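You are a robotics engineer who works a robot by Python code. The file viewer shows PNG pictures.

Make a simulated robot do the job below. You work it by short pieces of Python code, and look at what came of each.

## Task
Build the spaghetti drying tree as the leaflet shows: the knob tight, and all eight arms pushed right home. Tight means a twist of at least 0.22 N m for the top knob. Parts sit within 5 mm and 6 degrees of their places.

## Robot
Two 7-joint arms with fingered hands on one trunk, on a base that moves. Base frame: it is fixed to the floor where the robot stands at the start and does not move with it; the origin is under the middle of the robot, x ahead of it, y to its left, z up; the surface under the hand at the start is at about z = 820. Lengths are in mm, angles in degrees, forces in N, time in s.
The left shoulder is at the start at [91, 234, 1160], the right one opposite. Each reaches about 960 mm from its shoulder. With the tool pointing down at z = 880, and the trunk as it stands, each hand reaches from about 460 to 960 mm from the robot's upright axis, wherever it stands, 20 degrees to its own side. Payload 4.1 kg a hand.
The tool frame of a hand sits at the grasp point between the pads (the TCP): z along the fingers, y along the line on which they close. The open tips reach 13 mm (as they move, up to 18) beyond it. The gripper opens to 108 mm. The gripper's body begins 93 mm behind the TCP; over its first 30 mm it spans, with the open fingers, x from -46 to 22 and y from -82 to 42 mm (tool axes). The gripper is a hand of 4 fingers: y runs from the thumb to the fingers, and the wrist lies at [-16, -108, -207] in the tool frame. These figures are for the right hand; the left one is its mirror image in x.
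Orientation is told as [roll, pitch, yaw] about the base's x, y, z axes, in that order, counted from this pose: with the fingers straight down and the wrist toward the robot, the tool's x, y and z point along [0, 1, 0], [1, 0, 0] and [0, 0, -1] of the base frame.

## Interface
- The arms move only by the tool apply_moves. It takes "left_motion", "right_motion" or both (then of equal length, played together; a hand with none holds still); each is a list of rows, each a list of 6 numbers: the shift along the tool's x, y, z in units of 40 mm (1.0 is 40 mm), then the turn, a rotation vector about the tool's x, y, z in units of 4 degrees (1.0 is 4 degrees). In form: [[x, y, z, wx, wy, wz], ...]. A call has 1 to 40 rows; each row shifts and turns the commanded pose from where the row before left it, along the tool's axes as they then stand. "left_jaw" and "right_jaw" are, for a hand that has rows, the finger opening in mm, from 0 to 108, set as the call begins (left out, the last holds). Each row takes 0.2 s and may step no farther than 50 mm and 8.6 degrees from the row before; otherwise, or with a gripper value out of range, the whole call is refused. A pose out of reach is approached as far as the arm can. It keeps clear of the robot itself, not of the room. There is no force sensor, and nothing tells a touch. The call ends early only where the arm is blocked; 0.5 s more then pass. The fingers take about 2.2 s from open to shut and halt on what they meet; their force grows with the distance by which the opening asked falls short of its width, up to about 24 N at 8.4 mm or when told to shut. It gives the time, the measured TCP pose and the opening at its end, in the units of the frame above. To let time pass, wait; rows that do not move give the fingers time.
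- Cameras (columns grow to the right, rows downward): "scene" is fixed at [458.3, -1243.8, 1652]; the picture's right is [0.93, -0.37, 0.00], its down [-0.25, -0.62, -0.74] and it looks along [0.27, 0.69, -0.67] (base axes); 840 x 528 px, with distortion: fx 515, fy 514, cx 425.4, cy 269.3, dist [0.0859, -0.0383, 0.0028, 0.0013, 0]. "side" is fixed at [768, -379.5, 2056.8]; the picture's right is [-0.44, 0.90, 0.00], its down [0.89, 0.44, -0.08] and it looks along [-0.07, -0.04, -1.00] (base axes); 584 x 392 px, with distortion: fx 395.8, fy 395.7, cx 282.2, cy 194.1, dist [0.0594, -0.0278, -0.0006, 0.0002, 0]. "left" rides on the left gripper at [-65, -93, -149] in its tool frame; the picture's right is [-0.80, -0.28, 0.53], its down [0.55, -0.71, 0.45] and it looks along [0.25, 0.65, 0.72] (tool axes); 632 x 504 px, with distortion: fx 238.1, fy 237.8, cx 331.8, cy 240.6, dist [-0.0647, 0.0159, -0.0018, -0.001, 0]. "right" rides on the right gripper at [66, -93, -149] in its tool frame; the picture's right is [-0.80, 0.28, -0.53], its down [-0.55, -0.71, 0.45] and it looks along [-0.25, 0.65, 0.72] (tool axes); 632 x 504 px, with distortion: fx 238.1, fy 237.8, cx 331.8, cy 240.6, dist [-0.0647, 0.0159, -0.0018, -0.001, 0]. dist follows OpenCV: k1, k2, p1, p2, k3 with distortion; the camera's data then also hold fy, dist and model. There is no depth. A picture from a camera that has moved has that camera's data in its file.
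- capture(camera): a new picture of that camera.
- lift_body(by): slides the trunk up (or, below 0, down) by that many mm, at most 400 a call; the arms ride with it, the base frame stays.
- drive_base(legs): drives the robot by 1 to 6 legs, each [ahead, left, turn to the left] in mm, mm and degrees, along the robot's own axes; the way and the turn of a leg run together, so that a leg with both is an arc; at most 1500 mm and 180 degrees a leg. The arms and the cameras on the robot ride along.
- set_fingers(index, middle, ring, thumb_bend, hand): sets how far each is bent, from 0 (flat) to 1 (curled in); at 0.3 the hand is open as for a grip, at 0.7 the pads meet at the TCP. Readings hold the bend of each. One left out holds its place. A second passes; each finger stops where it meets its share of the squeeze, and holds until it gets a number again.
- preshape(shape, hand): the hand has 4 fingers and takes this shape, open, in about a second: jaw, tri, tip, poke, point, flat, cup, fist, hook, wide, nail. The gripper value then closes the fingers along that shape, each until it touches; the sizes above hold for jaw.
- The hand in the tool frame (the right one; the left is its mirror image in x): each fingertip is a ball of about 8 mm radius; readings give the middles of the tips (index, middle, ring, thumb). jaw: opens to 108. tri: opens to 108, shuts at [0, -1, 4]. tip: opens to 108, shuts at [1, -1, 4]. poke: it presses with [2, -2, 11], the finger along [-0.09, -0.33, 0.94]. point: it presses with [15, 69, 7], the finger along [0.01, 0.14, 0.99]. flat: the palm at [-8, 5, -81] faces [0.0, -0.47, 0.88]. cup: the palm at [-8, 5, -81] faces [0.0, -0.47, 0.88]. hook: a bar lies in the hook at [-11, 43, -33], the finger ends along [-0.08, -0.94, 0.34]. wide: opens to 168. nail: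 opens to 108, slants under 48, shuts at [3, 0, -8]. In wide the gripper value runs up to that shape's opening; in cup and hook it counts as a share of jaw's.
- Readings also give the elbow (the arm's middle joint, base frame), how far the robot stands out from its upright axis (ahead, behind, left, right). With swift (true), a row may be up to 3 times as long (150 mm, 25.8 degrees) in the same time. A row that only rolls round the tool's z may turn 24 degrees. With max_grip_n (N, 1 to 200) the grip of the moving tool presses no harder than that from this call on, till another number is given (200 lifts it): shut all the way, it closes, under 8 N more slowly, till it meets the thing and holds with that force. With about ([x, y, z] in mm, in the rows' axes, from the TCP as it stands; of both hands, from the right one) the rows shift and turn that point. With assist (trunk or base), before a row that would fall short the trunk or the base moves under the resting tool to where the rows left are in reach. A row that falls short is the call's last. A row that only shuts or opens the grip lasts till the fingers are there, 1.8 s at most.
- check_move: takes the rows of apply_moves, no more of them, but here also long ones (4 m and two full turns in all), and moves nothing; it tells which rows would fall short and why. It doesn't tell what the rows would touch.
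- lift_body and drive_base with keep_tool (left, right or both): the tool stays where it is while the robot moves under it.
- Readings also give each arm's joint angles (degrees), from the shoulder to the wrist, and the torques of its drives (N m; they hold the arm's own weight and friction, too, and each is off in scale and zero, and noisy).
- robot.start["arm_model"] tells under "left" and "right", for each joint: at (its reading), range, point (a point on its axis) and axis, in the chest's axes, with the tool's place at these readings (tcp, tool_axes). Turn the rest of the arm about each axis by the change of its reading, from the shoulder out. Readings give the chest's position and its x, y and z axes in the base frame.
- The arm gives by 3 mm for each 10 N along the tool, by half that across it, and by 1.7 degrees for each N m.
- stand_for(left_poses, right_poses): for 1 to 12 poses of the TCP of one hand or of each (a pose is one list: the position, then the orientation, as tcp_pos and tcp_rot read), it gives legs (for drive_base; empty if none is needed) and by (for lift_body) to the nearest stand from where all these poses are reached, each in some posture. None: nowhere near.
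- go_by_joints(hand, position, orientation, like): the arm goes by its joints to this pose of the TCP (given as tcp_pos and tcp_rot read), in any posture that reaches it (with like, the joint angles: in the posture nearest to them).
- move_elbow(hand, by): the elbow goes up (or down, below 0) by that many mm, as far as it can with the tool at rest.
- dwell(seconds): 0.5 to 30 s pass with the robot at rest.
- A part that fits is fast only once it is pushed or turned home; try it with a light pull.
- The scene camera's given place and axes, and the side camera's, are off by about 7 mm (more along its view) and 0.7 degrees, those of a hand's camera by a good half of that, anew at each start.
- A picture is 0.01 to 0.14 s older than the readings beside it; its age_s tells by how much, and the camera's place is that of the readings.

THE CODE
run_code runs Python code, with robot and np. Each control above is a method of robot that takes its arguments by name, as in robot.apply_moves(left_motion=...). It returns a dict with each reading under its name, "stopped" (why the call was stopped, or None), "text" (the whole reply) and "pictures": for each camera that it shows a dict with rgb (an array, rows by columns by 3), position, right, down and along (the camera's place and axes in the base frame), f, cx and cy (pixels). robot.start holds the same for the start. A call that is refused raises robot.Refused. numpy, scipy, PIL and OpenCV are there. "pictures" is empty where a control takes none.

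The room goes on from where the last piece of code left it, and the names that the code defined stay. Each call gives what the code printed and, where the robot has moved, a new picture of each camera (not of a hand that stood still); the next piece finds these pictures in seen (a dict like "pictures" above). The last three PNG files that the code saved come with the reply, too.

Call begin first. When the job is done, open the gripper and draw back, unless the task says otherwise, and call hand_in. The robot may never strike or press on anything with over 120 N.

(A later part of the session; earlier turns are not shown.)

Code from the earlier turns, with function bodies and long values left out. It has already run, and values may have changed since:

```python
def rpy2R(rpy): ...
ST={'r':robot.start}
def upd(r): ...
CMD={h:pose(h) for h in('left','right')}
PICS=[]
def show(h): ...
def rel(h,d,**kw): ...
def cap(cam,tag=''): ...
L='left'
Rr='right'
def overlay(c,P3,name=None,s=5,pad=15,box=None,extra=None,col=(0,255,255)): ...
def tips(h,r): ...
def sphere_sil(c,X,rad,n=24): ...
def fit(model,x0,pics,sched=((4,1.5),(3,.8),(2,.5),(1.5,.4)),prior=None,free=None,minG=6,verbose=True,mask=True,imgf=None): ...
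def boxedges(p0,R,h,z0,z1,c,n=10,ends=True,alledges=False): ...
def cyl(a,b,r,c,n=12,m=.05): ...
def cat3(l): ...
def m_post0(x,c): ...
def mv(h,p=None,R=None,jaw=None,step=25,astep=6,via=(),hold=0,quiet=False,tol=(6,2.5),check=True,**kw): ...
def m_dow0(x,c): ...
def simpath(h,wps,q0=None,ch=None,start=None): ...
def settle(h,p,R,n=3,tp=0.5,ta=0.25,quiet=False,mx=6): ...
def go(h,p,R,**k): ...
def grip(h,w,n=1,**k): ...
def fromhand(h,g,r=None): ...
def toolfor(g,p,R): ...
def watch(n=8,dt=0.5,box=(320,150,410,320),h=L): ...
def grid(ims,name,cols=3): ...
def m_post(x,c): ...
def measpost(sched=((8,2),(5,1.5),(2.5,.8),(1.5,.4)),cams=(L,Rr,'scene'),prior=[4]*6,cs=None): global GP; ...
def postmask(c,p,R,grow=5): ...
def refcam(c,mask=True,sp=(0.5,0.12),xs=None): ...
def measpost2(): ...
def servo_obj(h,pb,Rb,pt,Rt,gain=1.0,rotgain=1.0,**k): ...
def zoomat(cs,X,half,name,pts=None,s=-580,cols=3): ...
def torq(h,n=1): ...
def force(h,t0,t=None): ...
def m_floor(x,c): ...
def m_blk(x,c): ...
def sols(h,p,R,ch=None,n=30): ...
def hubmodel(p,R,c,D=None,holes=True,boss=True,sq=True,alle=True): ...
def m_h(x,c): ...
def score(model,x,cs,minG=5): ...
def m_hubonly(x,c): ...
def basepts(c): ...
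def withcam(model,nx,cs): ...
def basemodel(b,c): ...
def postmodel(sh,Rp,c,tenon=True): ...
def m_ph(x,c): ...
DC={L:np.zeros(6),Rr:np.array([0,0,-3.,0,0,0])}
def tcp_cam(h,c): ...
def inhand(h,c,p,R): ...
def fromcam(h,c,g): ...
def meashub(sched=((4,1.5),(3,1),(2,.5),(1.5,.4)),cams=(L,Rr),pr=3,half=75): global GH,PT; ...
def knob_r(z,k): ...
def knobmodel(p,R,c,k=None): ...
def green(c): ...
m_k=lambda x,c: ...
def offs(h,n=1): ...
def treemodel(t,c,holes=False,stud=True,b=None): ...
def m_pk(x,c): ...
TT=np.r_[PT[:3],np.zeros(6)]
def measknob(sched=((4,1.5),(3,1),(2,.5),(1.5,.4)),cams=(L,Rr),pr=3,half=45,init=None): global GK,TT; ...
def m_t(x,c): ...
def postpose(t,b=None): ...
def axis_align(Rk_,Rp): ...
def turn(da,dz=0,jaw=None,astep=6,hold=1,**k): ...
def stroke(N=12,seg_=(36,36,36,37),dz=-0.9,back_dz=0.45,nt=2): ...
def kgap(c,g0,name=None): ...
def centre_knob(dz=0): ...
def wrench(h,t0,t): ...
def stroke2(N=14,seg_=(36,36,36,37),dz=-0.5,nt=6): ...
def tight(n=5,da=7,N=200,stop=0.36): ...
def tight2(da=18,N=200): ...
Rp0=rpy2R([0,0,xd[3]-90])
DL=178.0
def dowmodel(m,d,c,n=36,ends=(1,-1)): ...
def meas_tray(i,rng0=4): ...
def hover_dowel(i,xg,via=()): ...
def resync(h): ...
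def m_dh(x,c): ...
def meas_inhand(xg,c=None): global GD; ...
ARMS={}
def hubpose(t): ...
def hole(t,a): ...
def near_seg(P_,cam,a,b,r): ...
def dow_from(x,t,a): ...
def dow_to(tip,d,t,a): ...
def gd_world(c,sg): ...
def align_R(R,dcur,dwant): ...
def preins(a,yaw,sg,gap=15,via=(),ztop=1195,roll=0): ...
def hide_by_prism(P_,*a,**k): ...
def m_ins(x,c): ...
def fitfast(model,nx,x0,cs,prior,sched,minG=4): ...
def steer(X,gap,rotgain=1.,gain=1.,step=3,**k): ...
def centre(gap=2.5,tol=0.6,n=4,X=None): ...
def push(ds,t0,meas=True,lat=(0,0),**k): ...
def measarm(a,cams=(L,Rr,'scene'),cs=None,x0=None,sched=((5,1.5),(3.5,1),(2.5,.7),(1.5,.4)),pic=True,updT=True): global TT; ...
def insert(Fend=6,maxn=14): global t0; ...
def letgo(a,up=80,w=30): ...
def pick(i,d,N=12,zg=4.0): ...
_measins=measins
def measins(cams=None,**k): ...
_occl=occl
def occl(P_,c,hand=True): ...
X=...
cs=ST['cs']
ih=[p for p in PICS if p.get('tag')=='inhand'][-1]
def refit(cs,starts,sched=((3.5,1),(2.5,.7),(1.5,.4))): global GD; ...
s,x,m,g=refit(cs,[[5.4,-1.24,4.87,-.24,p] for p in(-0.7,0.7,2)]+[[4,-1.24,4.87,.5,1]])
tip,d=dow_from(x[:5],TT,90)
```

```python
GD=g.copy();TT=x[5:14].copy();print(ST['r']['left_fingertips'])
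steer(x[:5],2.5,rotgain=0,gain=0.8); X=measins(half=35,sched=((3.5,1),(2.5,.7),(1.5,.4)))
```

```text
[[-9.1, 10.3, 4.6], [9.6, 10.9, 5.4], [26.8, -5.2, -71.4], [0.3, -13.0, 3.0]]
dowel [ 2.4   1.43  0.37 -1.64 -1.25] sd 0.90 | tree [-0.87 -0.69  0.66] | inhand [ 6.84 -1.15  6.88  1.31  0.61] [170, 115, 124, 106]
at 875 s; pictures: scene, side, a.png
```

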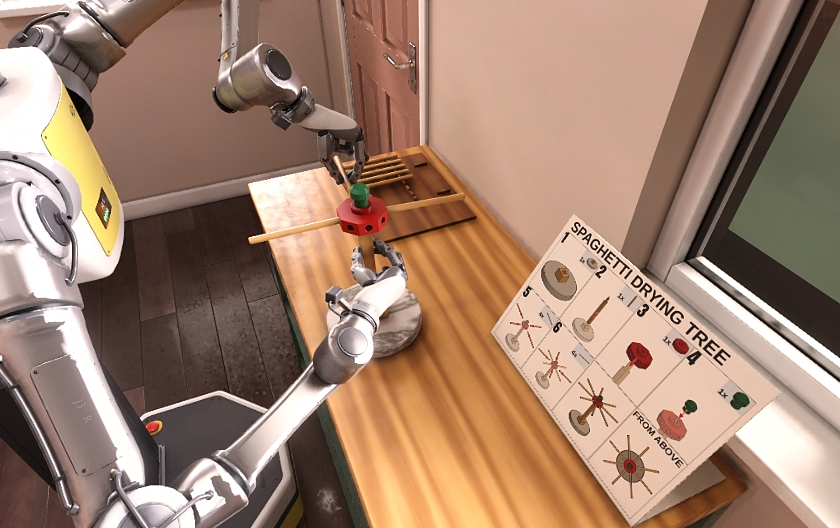

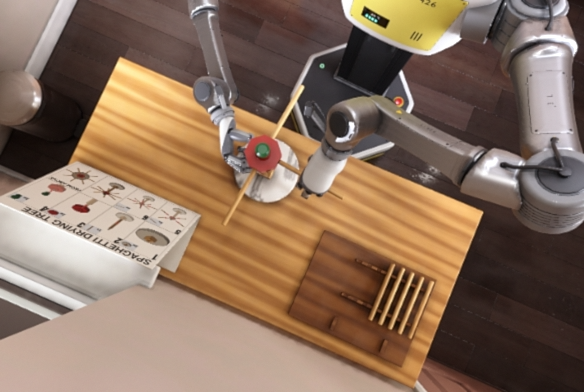

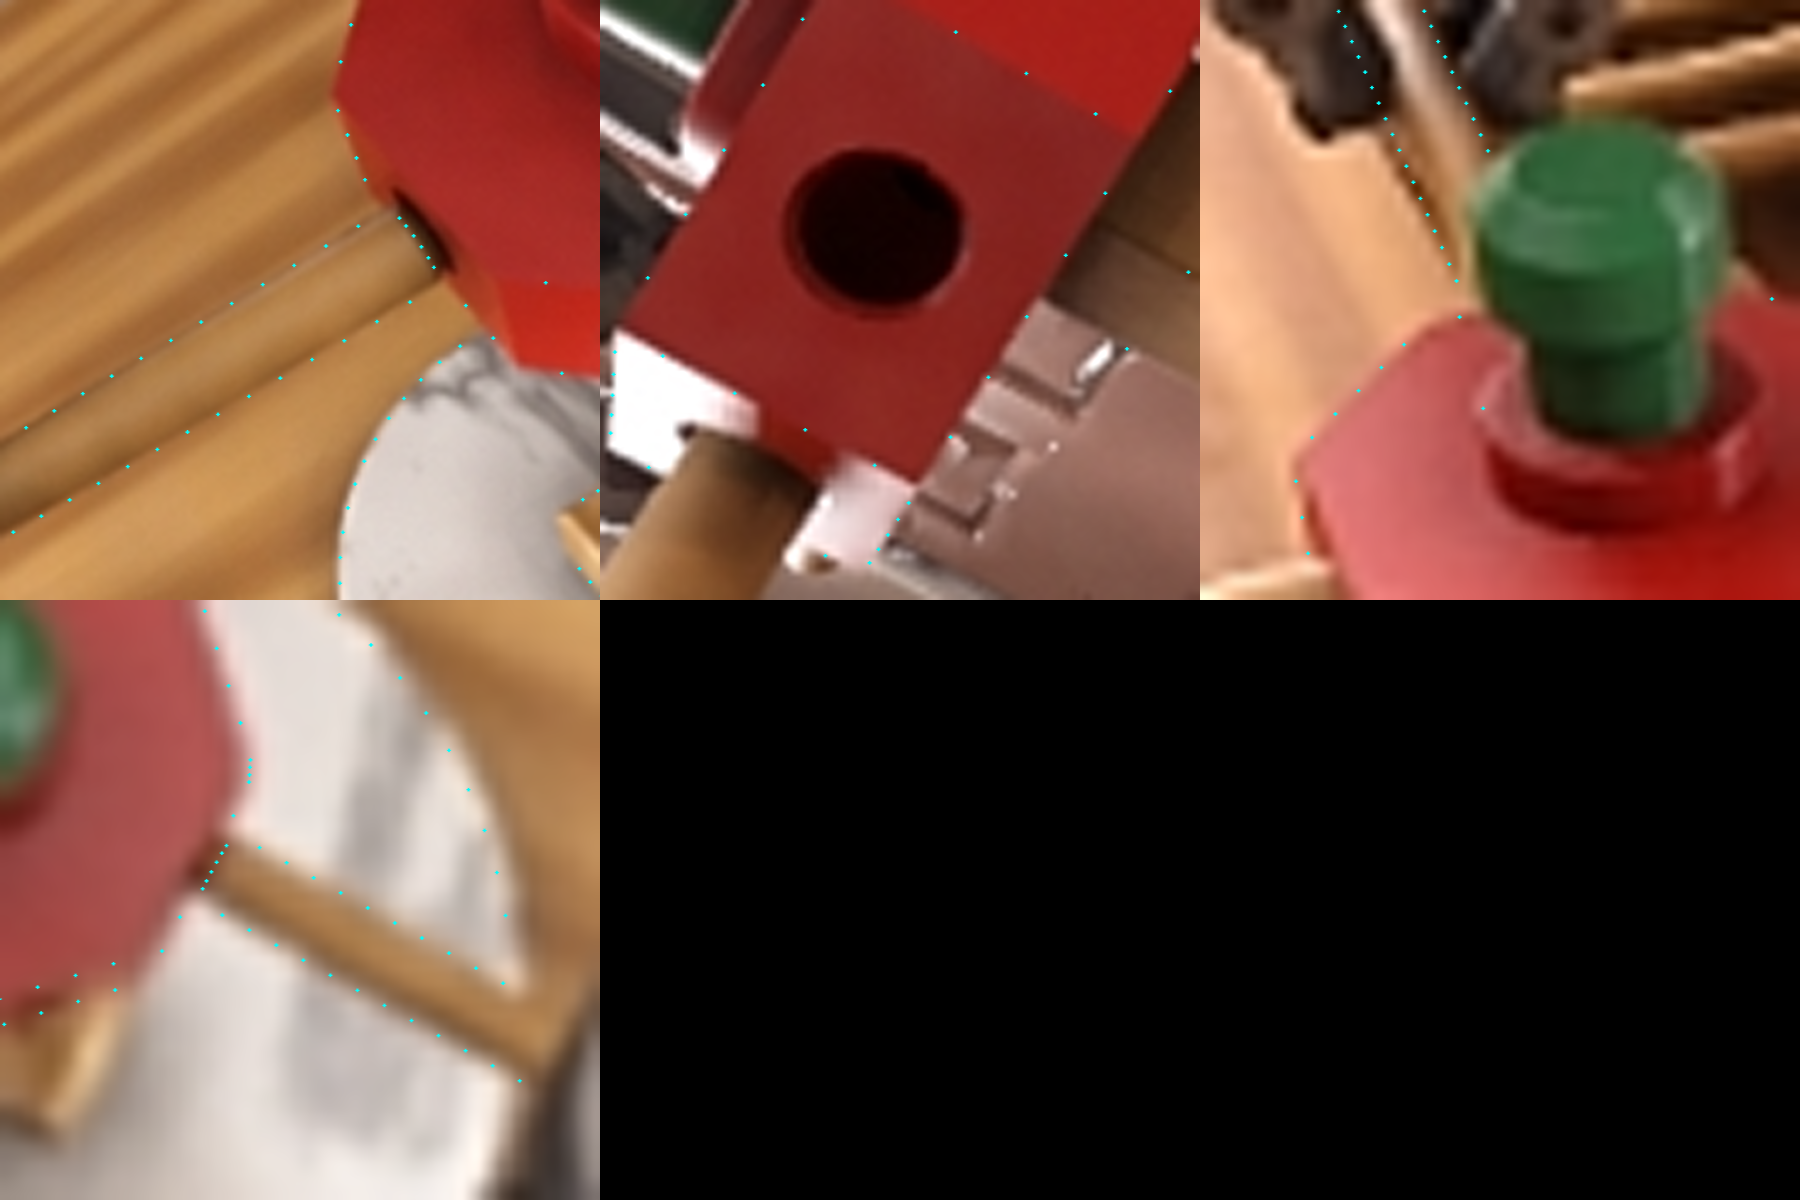

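```python
t0=torq(L,3)
F=push(3,t0,lat=(-1,0))
if F[0]<1.5: F=push(3,t0)
```

```text
push 3 F(in,side,up) [ 0.13 -0.36 -0.24] w 5.4 dowel [-1.14 -0.36 -0.47 -1.55 -0.47] sd 0.93 | tree [-0.84 -0.7   0.68] | inhand [ 6.89 -1.05  6.58  1.32 -0.18] [162, 112, 117, 97]
  push 3 F(in,side,up) [-0.04  0.08  0.16] w 5.3 dowel [-4.44 -0.17 -0.87 -1.3  -0.29] sd 0.97 | tree [-0.79 -0.68  0.75] | inhand [ 6.89 -0.93  6.64  1.11 -0.39] [155, 114, 115, 88]
at 881 s; pictures: scene, left, side, a.png
```

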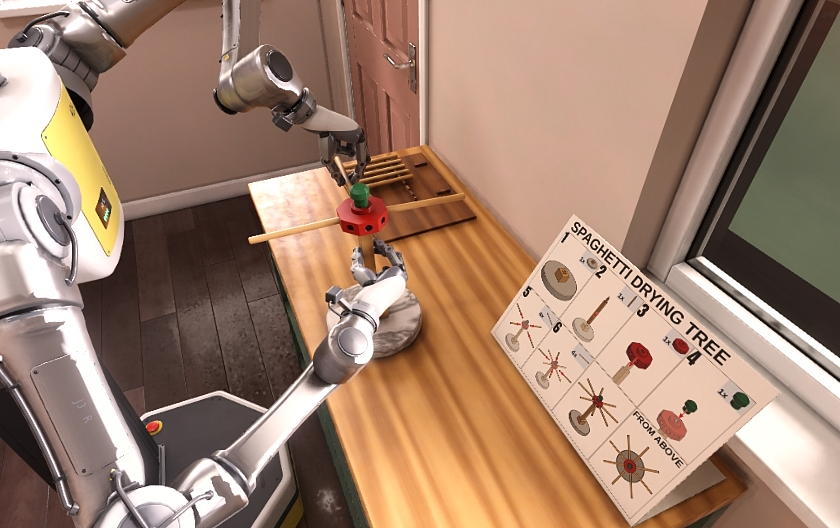

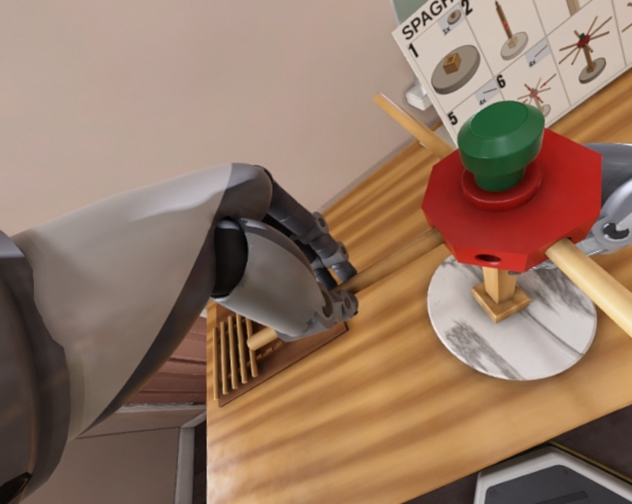

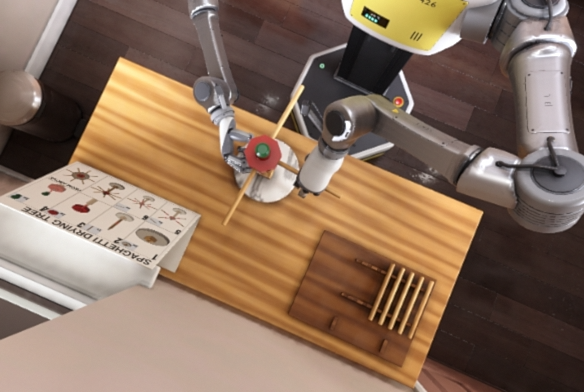

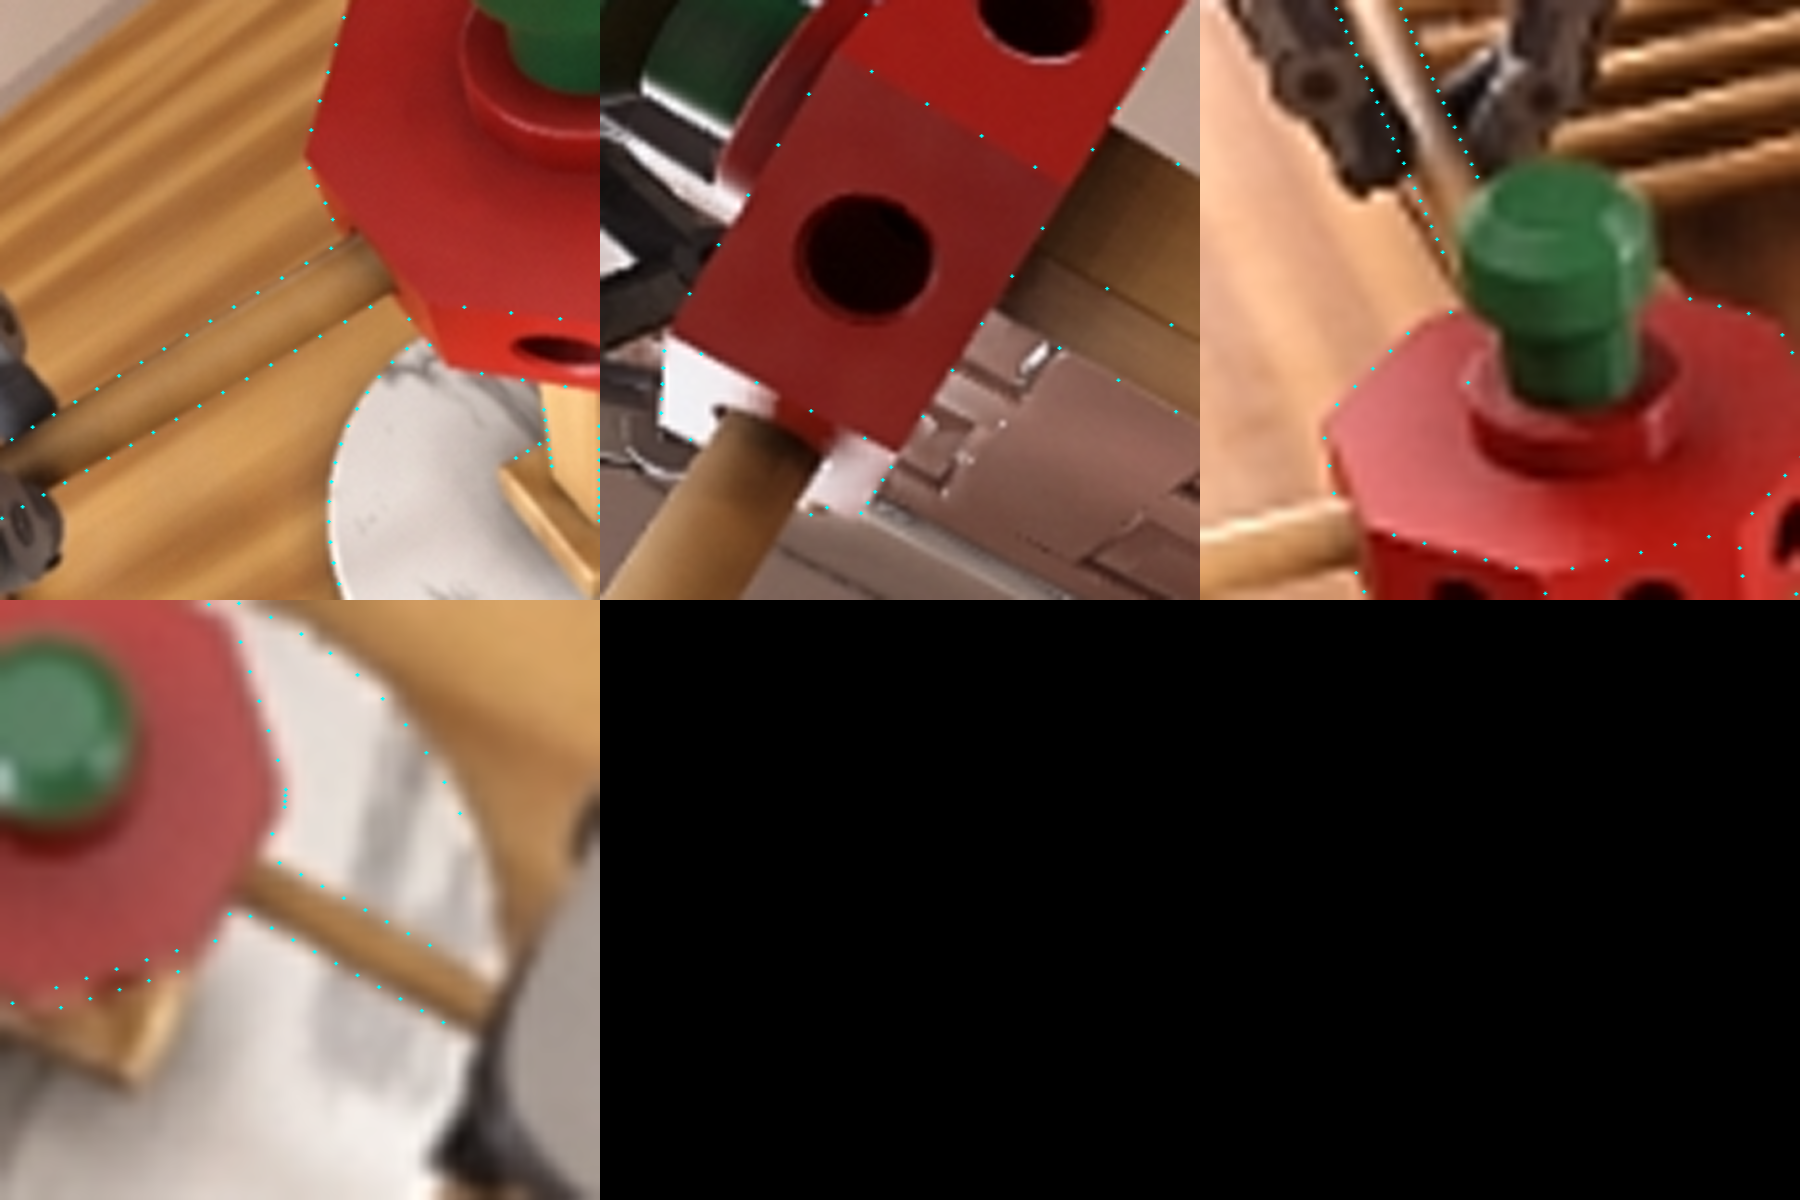

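```python
def insert(Fend=3.5,maxn=14,base=True):
    global t0
    if base: t0=torq(L,3)
    for k in range(maxn):
        X=ST['X'];F=push(5 if X[0]>-17 else (3 if X[0]>-20.5 else 2),t0);X=ST['X']
        if X[0]>-20.5 and (F[0]>3.5 or np.hypot(F[1],F[2])>4): print('RESIST early'); return False
        if X[0]<=-20.5 and F[0]>Fend: return True
    return False
print(insert(base=False))
```

```text
push 5 F(in,side,up) [-0.1   0.16  0.34] w 5.3 dowel [-8.95  0.19 -0.79 -0.9  -0.52] sd 1.00 | tree [-0.82 -0.68  0.84] | inhand [ 7.15 -1.33  6.09  0.73 -0.15] [147, 116, 113, 87]
  push 5 F(in,side,up) [0.02 0.12 0.25] w 4.8 dowel [-13.29   0.05  -0.35  -1.39  -1.15] sd 1.00 | tree [-0.74 -0.66  0.85] | inhand [ 6.61 -0.58  7.21  1.38  0.4 ] [139, 116, 106, 87]
  push 5 F(in,side,up) [0.2  0.19 0.72] w 4.9 dowel [-18.12   0.23   0.04  -1.75  -0.99] sd 1.07 | tree [-0.69 -0.65  0.76] | inhand [ 6.73 -0.7   7.02  1.91  0.21] [135, 117, 106, 82]
  push 3 F(in,side,up) [-0.21  0.45  0.46] w 4.9 dowel [-21.37   0.29   0.13  -1.31  -1.16] sd 1.05 | tree [-0.78 -0.71  0.93] | inhand [ 7.26 -0.68  7.3   1.4   0.49] [133, 117, 103, 85]
  push 2 F(in,side,up) [0.39 0.17 0.66] w 4.8 dowel [-22.64   0.55   0.62  -1.37  -0.76] sd 1.04 | tree [-0.65 -0.75  1.01] | inhand [ 7.78 -0.89  6.8   1.32 -0.03] [133, 116, 102, 86]
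  push 2 F(in,side,up) [1.99 0.04 0.43] w 5.2 dowel [-22.96   0.05  -0.42  -1.24  -0.9 ] sd 1.13 | tree [-0.27 -0.68  0.99] | inhand [ 7.31 -0.53  7.17  1.27 -0.27] [131, 112, 105, 80]
  push 2 F(in,side,up) [ 3.   -0.21  0.04] w 5.2 dowel [-22.79   0.2   -0.2   -1.22  -1.27] sd 1.14 | tree [ 0.02 -0.65  1.01] | inhand [ 7.77 -0.42  6.88  1.33 -0.19] [133, 111, 102, 75]
  push 2 F(in,side,up) [ 5.81  0.1  -1.79] w 6.2 dowel [-22.73   0.04  -0.32  -1.12  -1.64] sd 1.13 | tree [ 0.3  -0.61  1.01] | inhand [ 7.89 -0.93  7.11  1.1  -0.02] [137, 111, 105, 75]
True
at 899 s; pictures: scene, left, side, a.png
```

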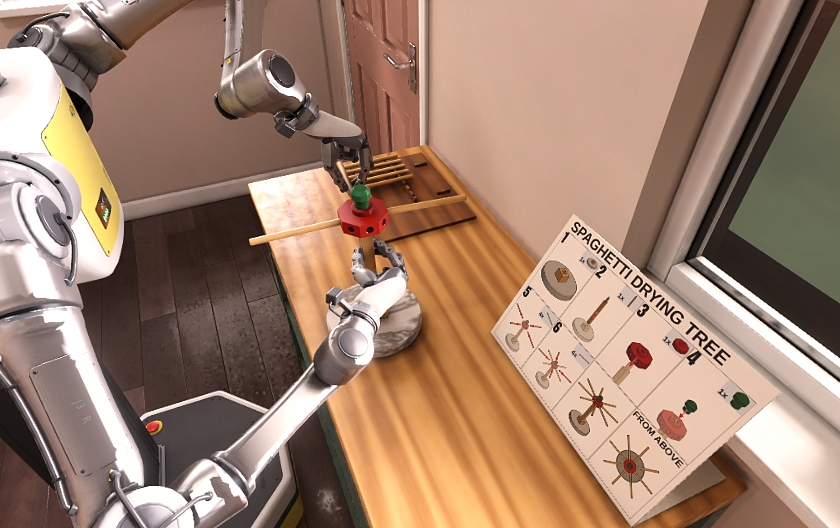

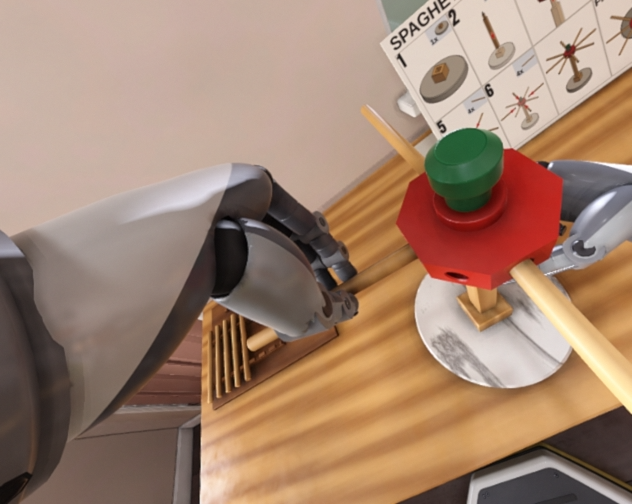

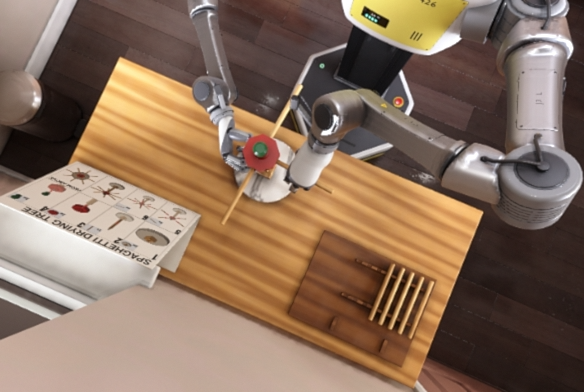

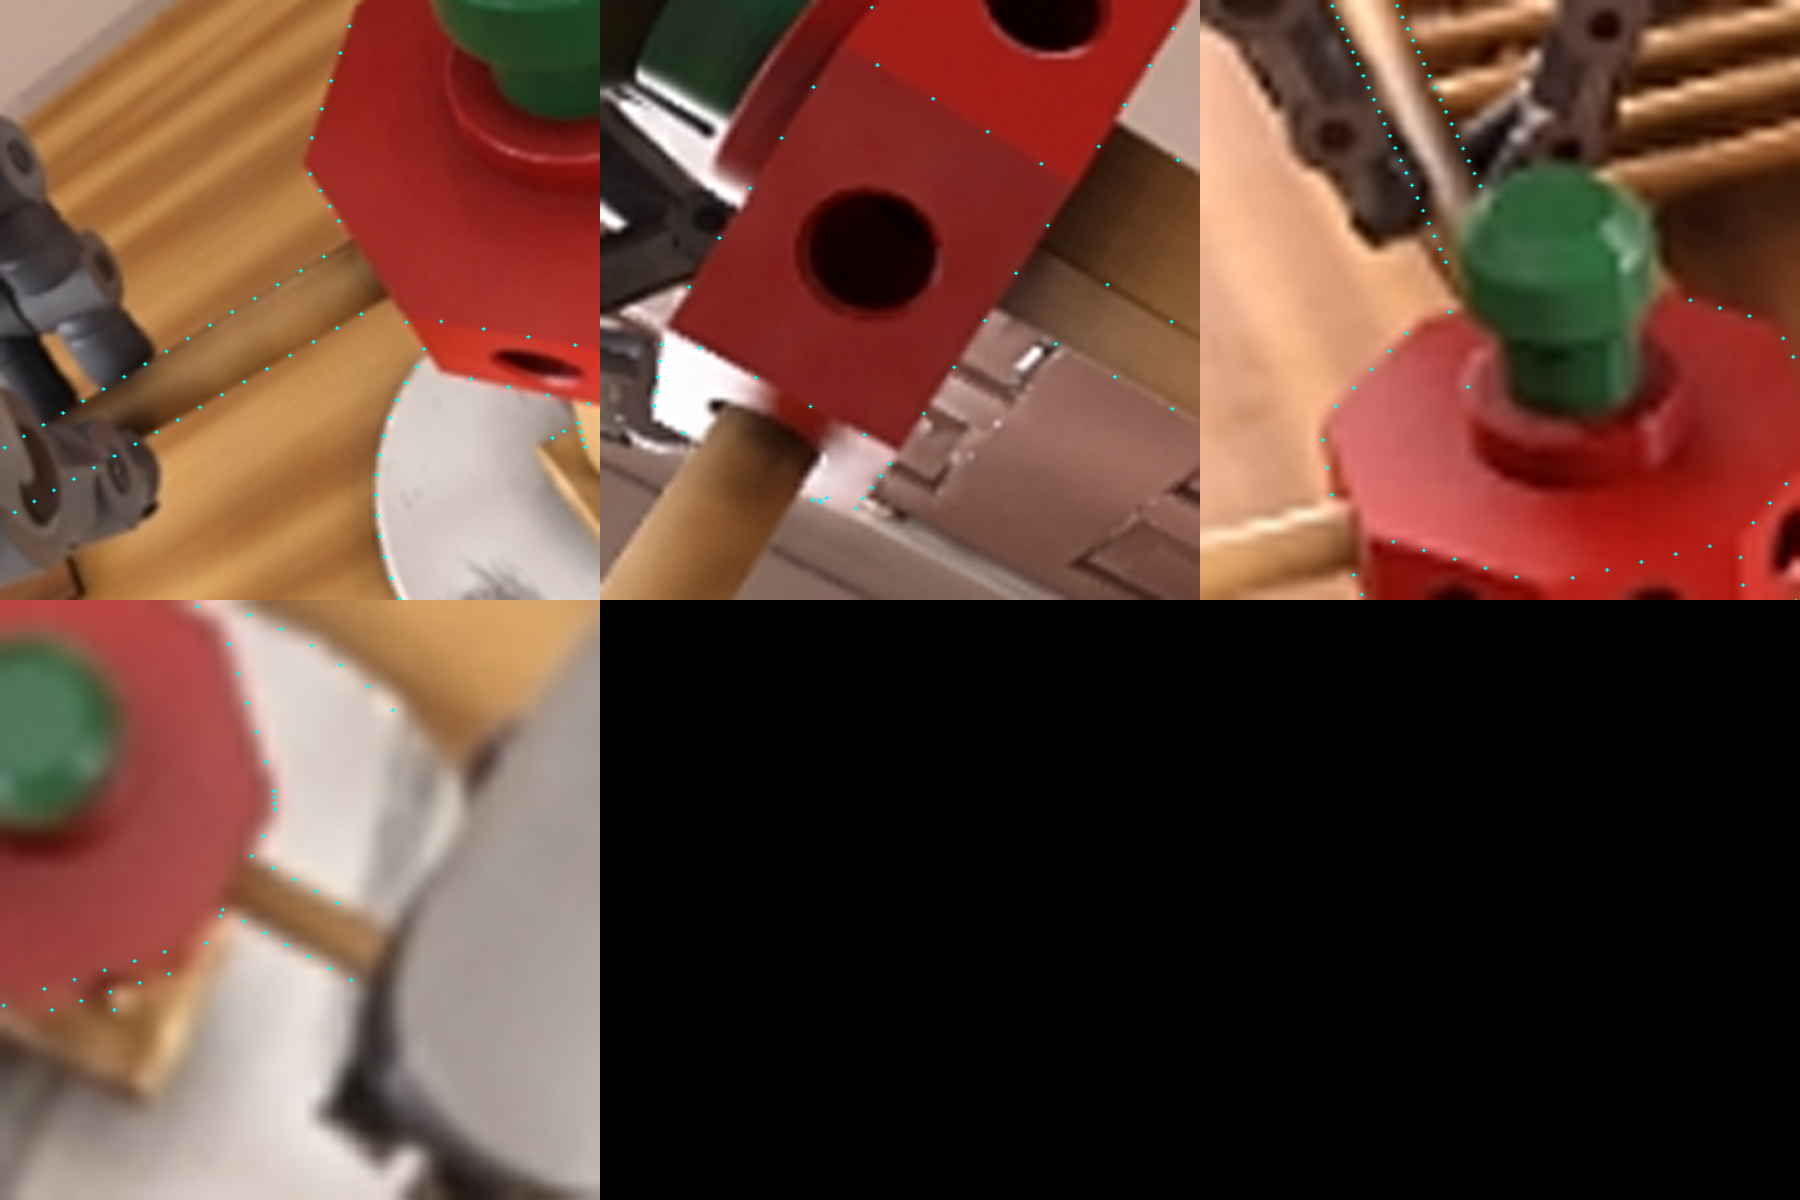

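```python
F=push(-3,t0,meas=False)
ST['nohand']=()
grip(L,14,n=3); grip(L,30,n=2); resync(L); rel(L,[0,0,70],step=8,hold=2)
measarm(90,cams=(L,Rr,'scene','side'),x0=[-23,0,0,-1,-1.5])
show(Rr);print(ST['r']['right_fingertips'],ST['r']['right_elbow'] if 'right_elbow' in ST['r'] else '')
for yaw in (0,-180):
    R_=rpy2R([0,0,yaw]);print(yaw)
    simpath(L,[([636,-400,1195],rpy2R([0,0,-88])),([636,-500,1195],rpy2R([0,0,(yaw-88)/2])),([632,-660,1195],R_),([632,-660,1106],R_),([632,-615,1106],R_)]);
```

```text
push -3 F(in,side,up) [ 2.43 -0.07  0.5 ] w 5.9 
l p [ 636.3 -408.2 1107.6] rpy [-1.3  0.  -1.4] w 13.7 err [-0.89 -0.7   0.32] [0.08 0.   0.16] q [111  38 -99 130  62 -75 122] chz 1259.3
  tips [[-10.9, 15.4, 4.0], [8.6, 15.0, 4.1], [27.1, -7.9, -60.0], [0.7, -16.8, 3.1]]
l p [ 636.3 -408.2 1107.6] rpy [-1.3  0.  -1.4] w 27.0 err [-0.89 -0.7   0.32] [0.08 0.   0.16] q [111  38 -99 130  62 -75 122] chz 1259.3
  tips [[-9.7, 22.0, 3.7], [8.8, 22.2, 5.1], [27.1, -7.9, -60.0], [1.4, -22.6, 3.2]]
l p [ 637.1 -410.4 1177.4] rpy [-1.3  0.  -1.4] w 27.0 err [ 0.16 -2.54 -0.18] [ 0.02 -0.01 -0.11] q [117  42 -94 129  72 -75 116] chz 1261.3
arm 90 [-26.23   0.13  -0.08  -0.3    0.14] sd [0.86 0.33 0.56 0.29 0.45] | tree [-0.71 -0.69  1.12] [127, 115, 105, 87]
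r p [ 637.1 -511.5 1024.8] rpy [90.   0.2  0.4] w 12.4 err [-0.49 -0.82 -1.  ] [ 0.21  0.27 -0.2 ] q [  7  53 -36 111 -15  15 150] chz 1261.3
[[10.1, 11.9, 5.6], [-9.0, 13.3, 4.0], [-26.6, -4.8, -70.9], [-1.4, -21.4, 4.4]] [240.2, -889.7, 1022.7]
0
[ 636. -400. 1195.] q [106.  52. -82. 115. 116. -46.  -7.] err 0 margin 14 elbow [ 516.   24. 1437.] wrist [ 648. -291. 1402.]
[ 636. -500. 1195.] q [ 123.   37. -100.  118.   76.  -43.   76.] err 0 margin 25 elbow [ 508.  -93. 1512.] wrist [ 569. -413. 1402.]
[ 632. -660. 1195.] q [133.   4. -96.  84.  94. -69. 108.] err 0 margin 27 elbow [ 460. -319. 1497.] wrist [ 524. -644. 1402.]
[ 632. -660. 1106.] q [ 128.   -1. -103.   87.   87.  -64.  117.] err 0 margin 22 elbow [ 475. -335. 1457.] wrist [ 524. -644. 1313.]
[ 632. -615. 1106.] q [ 129.    6. -105.   97.   84.  -63.  121.] err 0 margin 29 elbow [ 485. -299. 1478.] wrist [ 524. -599. 1313.]
-180
[ 636. -400. 1195.] q [106.  52. -82. 115. 116. -46.  -7.] err 0 margin 14 elbow [ 516.   24. 1437.] wrist [ 648. -291. 1402.]
[ 636. -500. 1195.] q [101.  26. -66.  81. 132. -78. -56.] err 0 margin 32 elbow [ 570. -128. 1375.] wrist [ 723. -433. 1402.]
[ 632. -660. 1195.] q [ 110.  -14.  -43.   28.  108. -112. -102.] err 43 margin 3 elbow [ 487. -373. 1348.] wrist [ 712. -628. 1399.]
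[ 632. -660. 1106.] q [ 102.  -15.  -44.   28.  102. -112. -106.] err 64 margin 3 elbow [ 496. -369. 1303.] wrist [ 732. -618. 1324.]
[ 632. -615. 1106.] q [ 103.  -13.  -58.   30.  116. -112. -108.] err 22 margin 3 elbow [ 501. -362. 1304.] wrist [ 730. -618. 1302.]
at 908 s; pictures: scene, left, side, a.png
```

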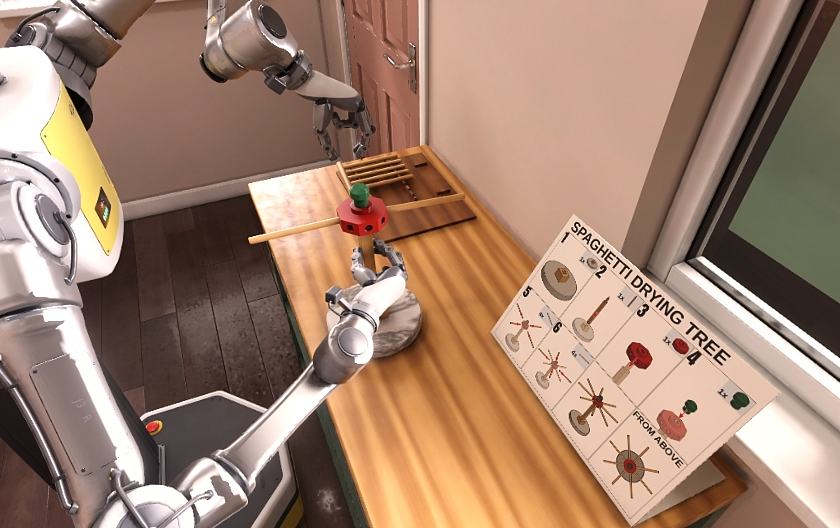

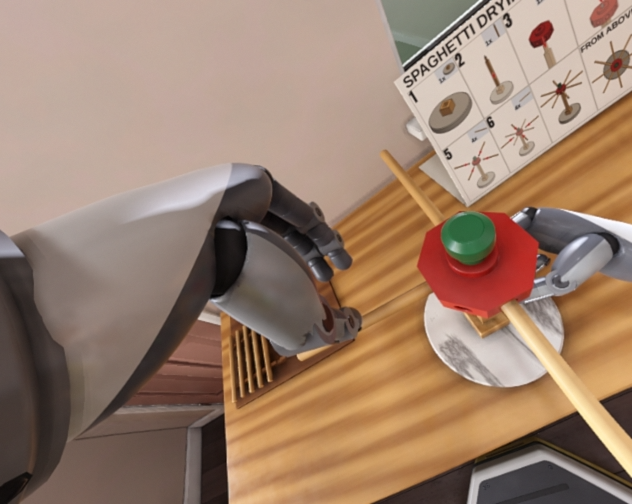

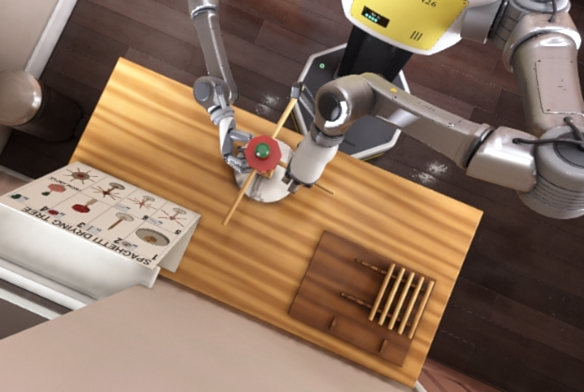

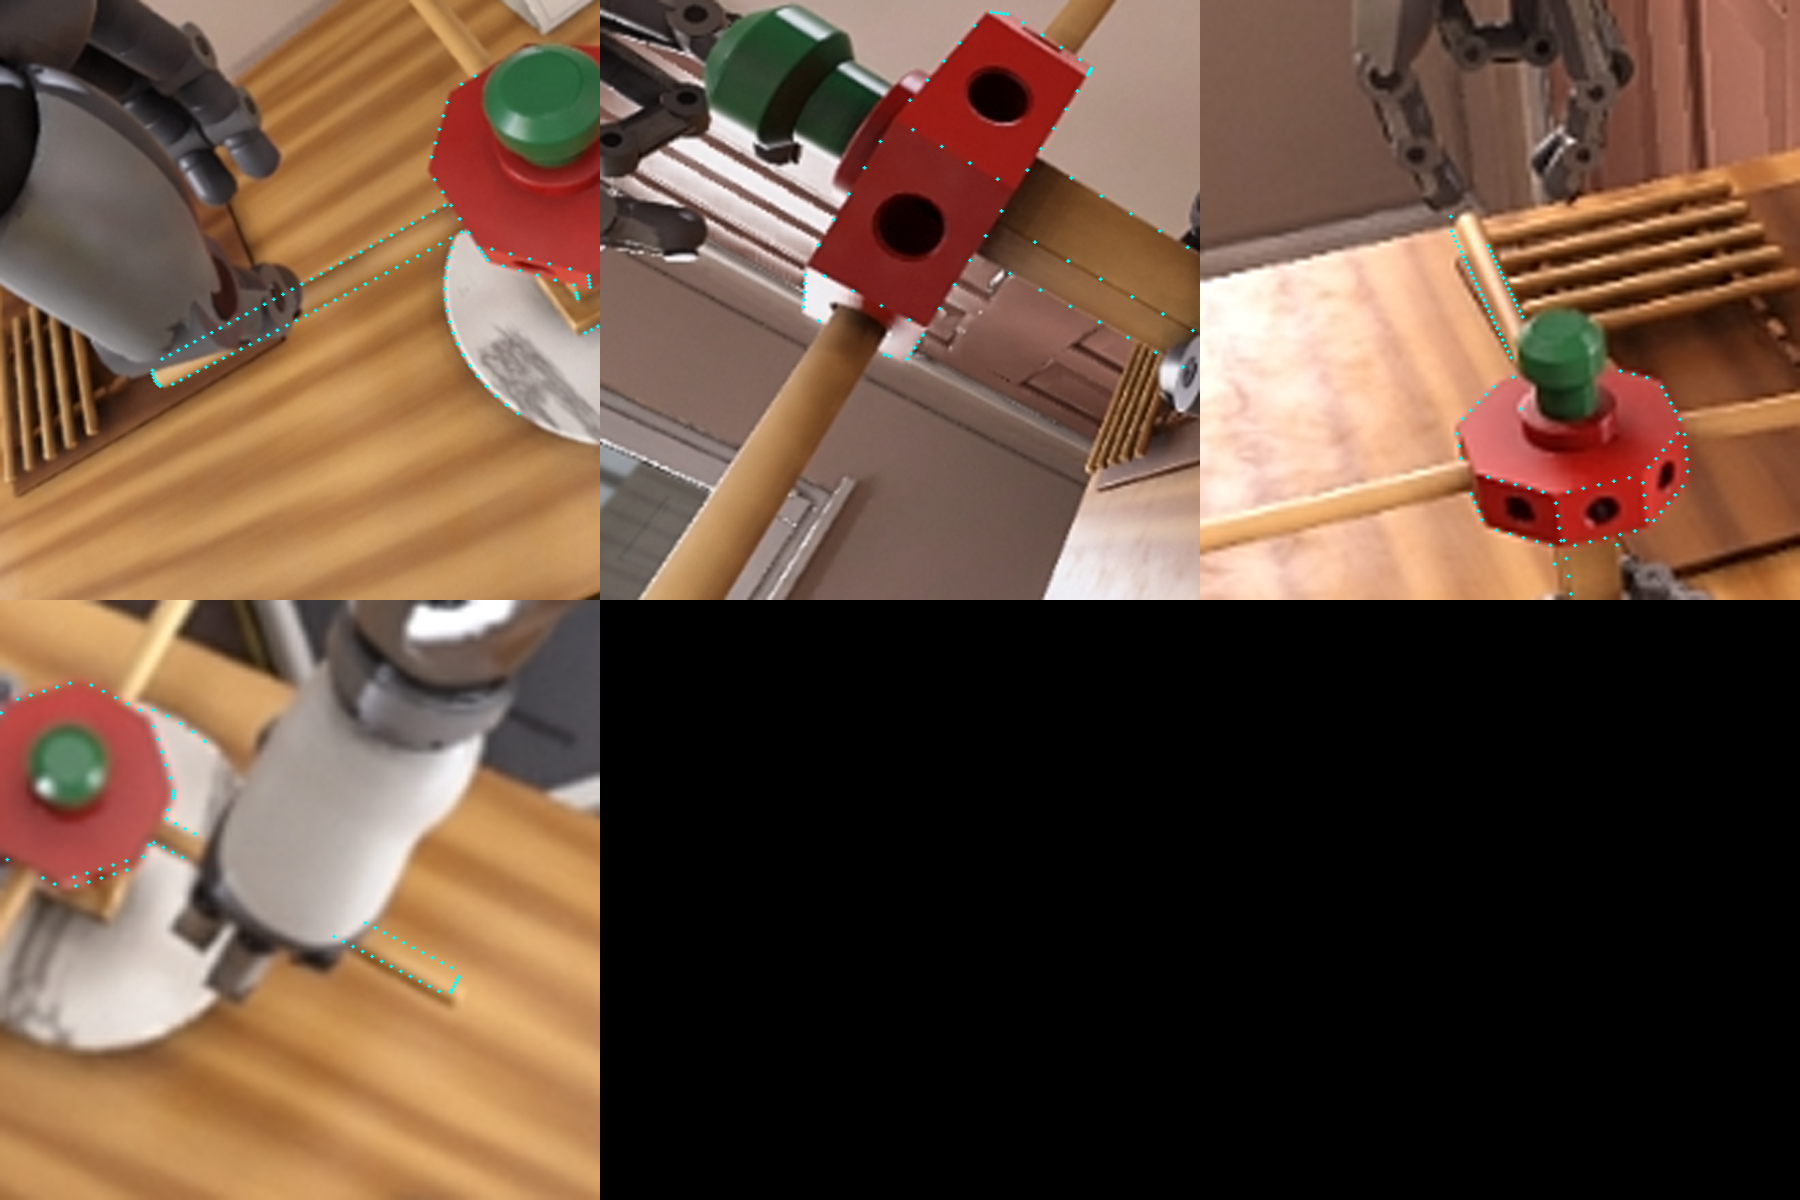

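```python
ARMS[90]=np.array([-22.8,0,0,-1,-1.6])
resync(L)
ST['xg']=3
d=hover_dowel(3,ST['xg'],via=[((680,-300,1190),rpy2R([0,0,-30])),((750,-250,1170),Rp0)])
dH=d.copy()
grip(Rr,24,n=3);grip(Rr,45,n=2);print(resync(Rr))
simpath(Rr,[(CMD[Rr][0]+[0,0,-45],CMD[Rr][1])])
rel(Rr,[0,0,-45],step=6,hold=2)
x=measarm(180,cams=(Rr,'scene','side'))
sh,Rp_=postpose(TT[:6]);print(sh,Rp_[:,2],sh+Rp_[:,2]*(980-sh[2]),tcp_cam(Rr,cap(Rr))[0]+DC[Rr][:3])
```

```text
l p [810.  -36.5 885.9] rpy [  0.2   0.2 -88.1] w 13.7 err [1.48 1.48 1.58] [ 0.21 -0.19 -0.35] q [ 67  53 -74  61 127 -65 -81] chz 1259.5
tray fit [-1.01  2.   -0.51  0.19 -0.51  0.36] 58
to go [ -1.79  -1.37 -34.05] tips [[-9.7, 15.5, 5.5], [9.3, 15.2, 4.1], [27.1, -6.7, -58.8], [0.2, -15.8, 4.1]]
r p [ 637.7 -510.3 1027.1] rpy [90.   0.1  0.4] w 23.5 err [0.11 0.38 1.3 ] [ 0.21  0.17 -0.2 ] q [  7  53 -36 111 -15  15 150] chz 1259.5
  tips [[9.6, 20.3, 5.3], [-8.7, 19.5, 4.4], [-26.5, -7.2, -59.7], [-0.7, -21.1, 3.1]]
r p [ 637.6 -510.9 1027.2] rpy [90.   0.1  0.4] w 42.7 err [ 0.01 -0.22  1.4 ] [ 0.21  0.17 -0.2 ] q [  7  53 -36 111 -15  15 150] chz 1259.5
  tips [[10.1, 29.8, 4.3], [-9.3, 29.5, 3.9], [-26.5, -7.2, -59.7], [-3.0, -29.8, 3.4]]
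[-0.17 -0.14  1.07]
[ 637. -511.  982.] q [  6.  49. -36. 105. -15.  20. 146.] err 0 margin 26 elbow [ 233. -872.  997.] wrist [ 531. -719.  966.]
r p [ 635.8 -511.5  981.2] rpy [90.   0.1  0.4] w 42.7 err [-1.62 -0.67 -0.67] [-0.01  0.    0.01] q [  5  49 -36 106 -15  19 145] chz 1259.5
arm 180 [-21.88   0.58   0.11  -1.91  -1.72] sd [0.62 0.4  0.22 0.33 0.22] | tree [-0.95  0.18  0.98] [146, 176, 122]
[ 636.38 -504.81 1090.5 ] [0.   0.02 1.  ] [ 636.04 -506.64  980.02] [ 636.34 -511.44  979.97]
at 922 s; pictures: scene, right, left, side, a.png
```

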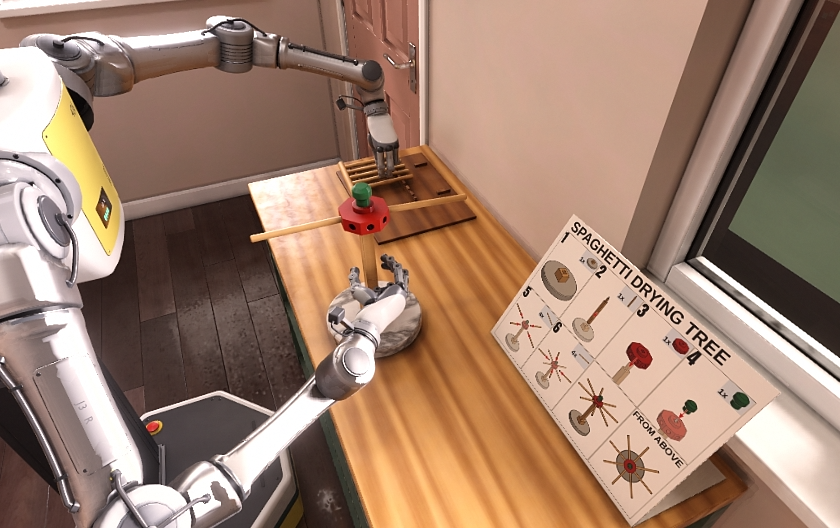

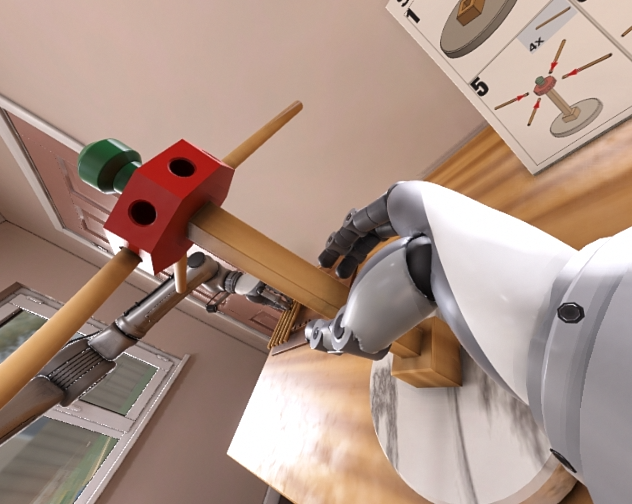

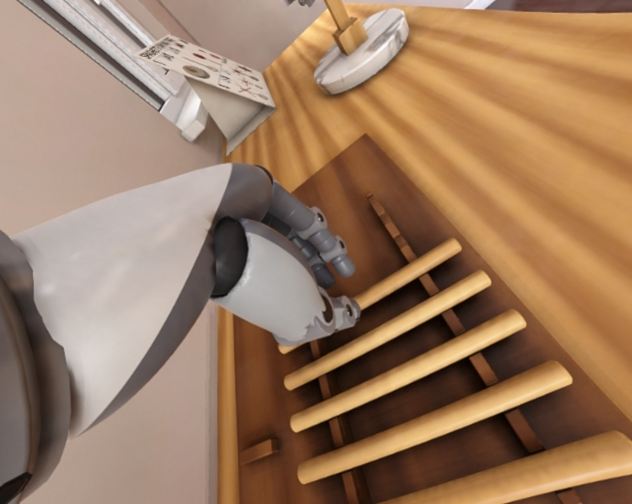

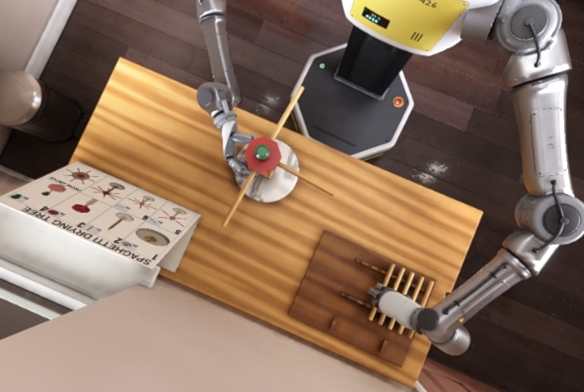

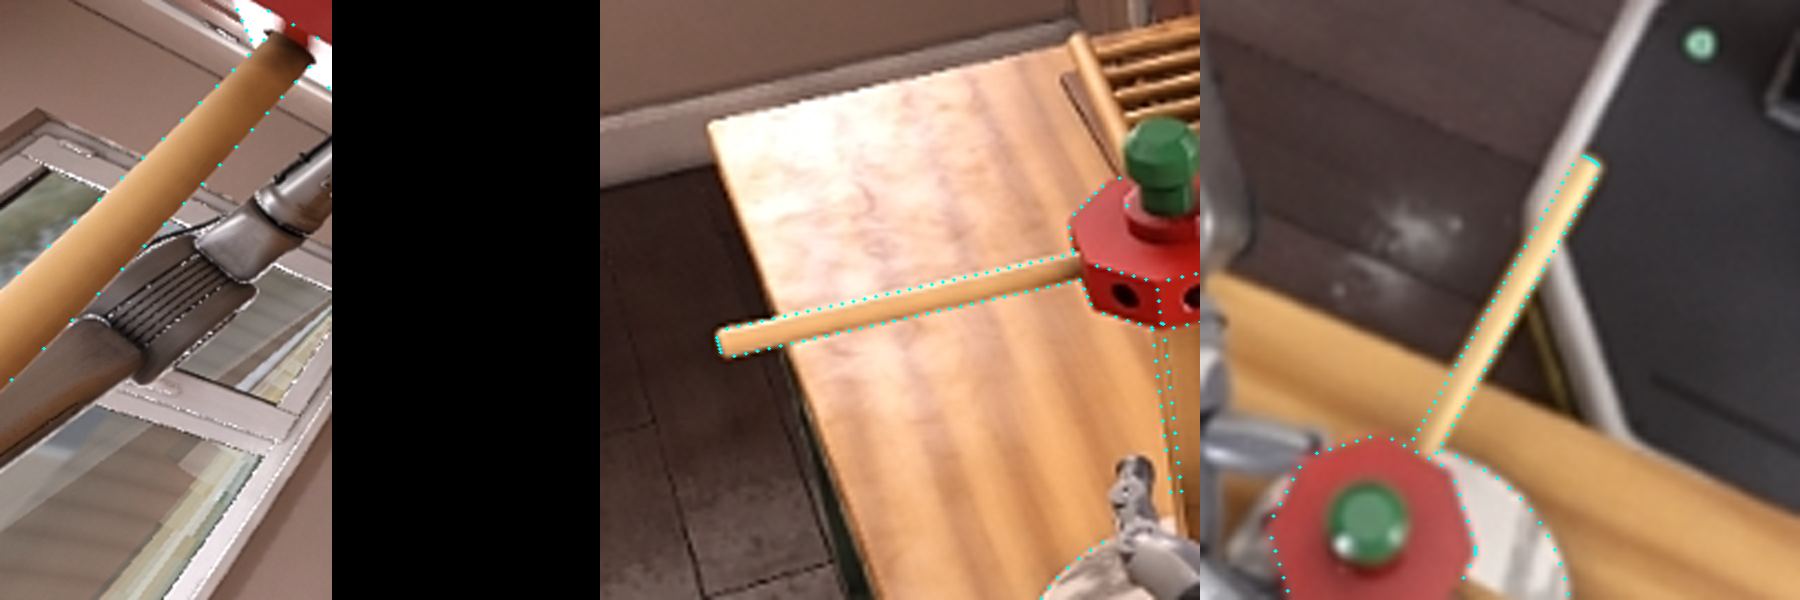

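```python
rel(Rr,[0.7,0,0],step=2,hold=1,quiet=True)
grip(Rr,0,max_grip_n=12);upd(robot.dwell(seconds=1));print(ST['r']['right_fingertips'])
measarm(180,cams=(Rr,'scene','side'),pic=False);measarm(90,cams=(Rr,'scene','side'),pic=False);measarm(0,cams=(Rr,'scene','side'),pic=False)
m_,c=meas_tray(3);d=m_-Rp0@np.array([ST['xg'],-1.5,3.5])-tcp_cam(L,c)[0];print(d)
pick(3,d,zg=3.2)
```

```text
r p [ 637.  -512.2  981.1] rpy [90.   0.1  0.4] w 18.4 err [-1.12 -1.37 -0.77] [-0.01  0.    0.01] q [  5  49 -36 106 -15  19 145] chz 1259.5
  tips [[8.6, 13.9, 4.4], [-8.7, 14.6, 4.0], [-26.5, -7.2, -59.7], [-1.1, -21.1, 2.8]]
[[8.7, 14.2, 4.8], [-10.4, 13.6, 4.5], [-26.6, -6.7, -70.4], [-1.4, -19.4, 2.9]]
arm 180 [-21.72   0.76   0.03  -1.8   -1.65] sd [0.62 0.4  0.22 0.34 0.22] | tree [-1.03 -0.04  0.79] [143, 165, 118]
arm 90 [-22.7   -0.07   0.39  -0.51  -1.96] sd [0.96 0.45 0.45 0.35 0.3 ] | tree [-1.05 -0.12  0.78] [166, 123, 115]
arm 0 [-22.05   0.59   0.33  -1.8   -1.89] sd [0.63 0.41 0.25 0.3  0.19] | tree [-1.05 -0.12  0.62] [185, 161, 101]
tray fit [-0.97  1.97 -0.53  0.24 -0.49  0.32] 57
[ -1.89  -0.98 -33.88]
tray fit [ 0.28  1.84  0.29  0.25 -0.49  0.25] 52
to go [  1.28  -1.84 -19.51]
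then [ 1.08  1.96 -5.51]
F [-0.01 -0.22 -0.21] [-0.04  0.13  0.22]
res [ 1.58 -1.14 -1.61]
l p [808.6 -37.9 854.6] rpy [  0.    0.3 -87.5] w 6.7 err [-0.73 -0.35  0.76] [0.3  0.01 0.25] q [ 65  50 -75  57 127 -64 -83] chz 1261.2
  tips [[-9.7, 11.1, 5.1], [10.3, 12.3, 4.1], [26.9, -7.4, -62.0], [0.8, -11.8, 3.0]]
tips [[-9.7, 11.1, 5.1], [9.6, 12.7, 5.0], [26.4, -4.1, -71.4], [-2.1, -11.4, 2.3]] 5.0
inhand [ 3.59 -0.55  4.46 -0.18 -1.19] score 34.1
at 938 s; pictures: scene, right, left, side, a.png
```

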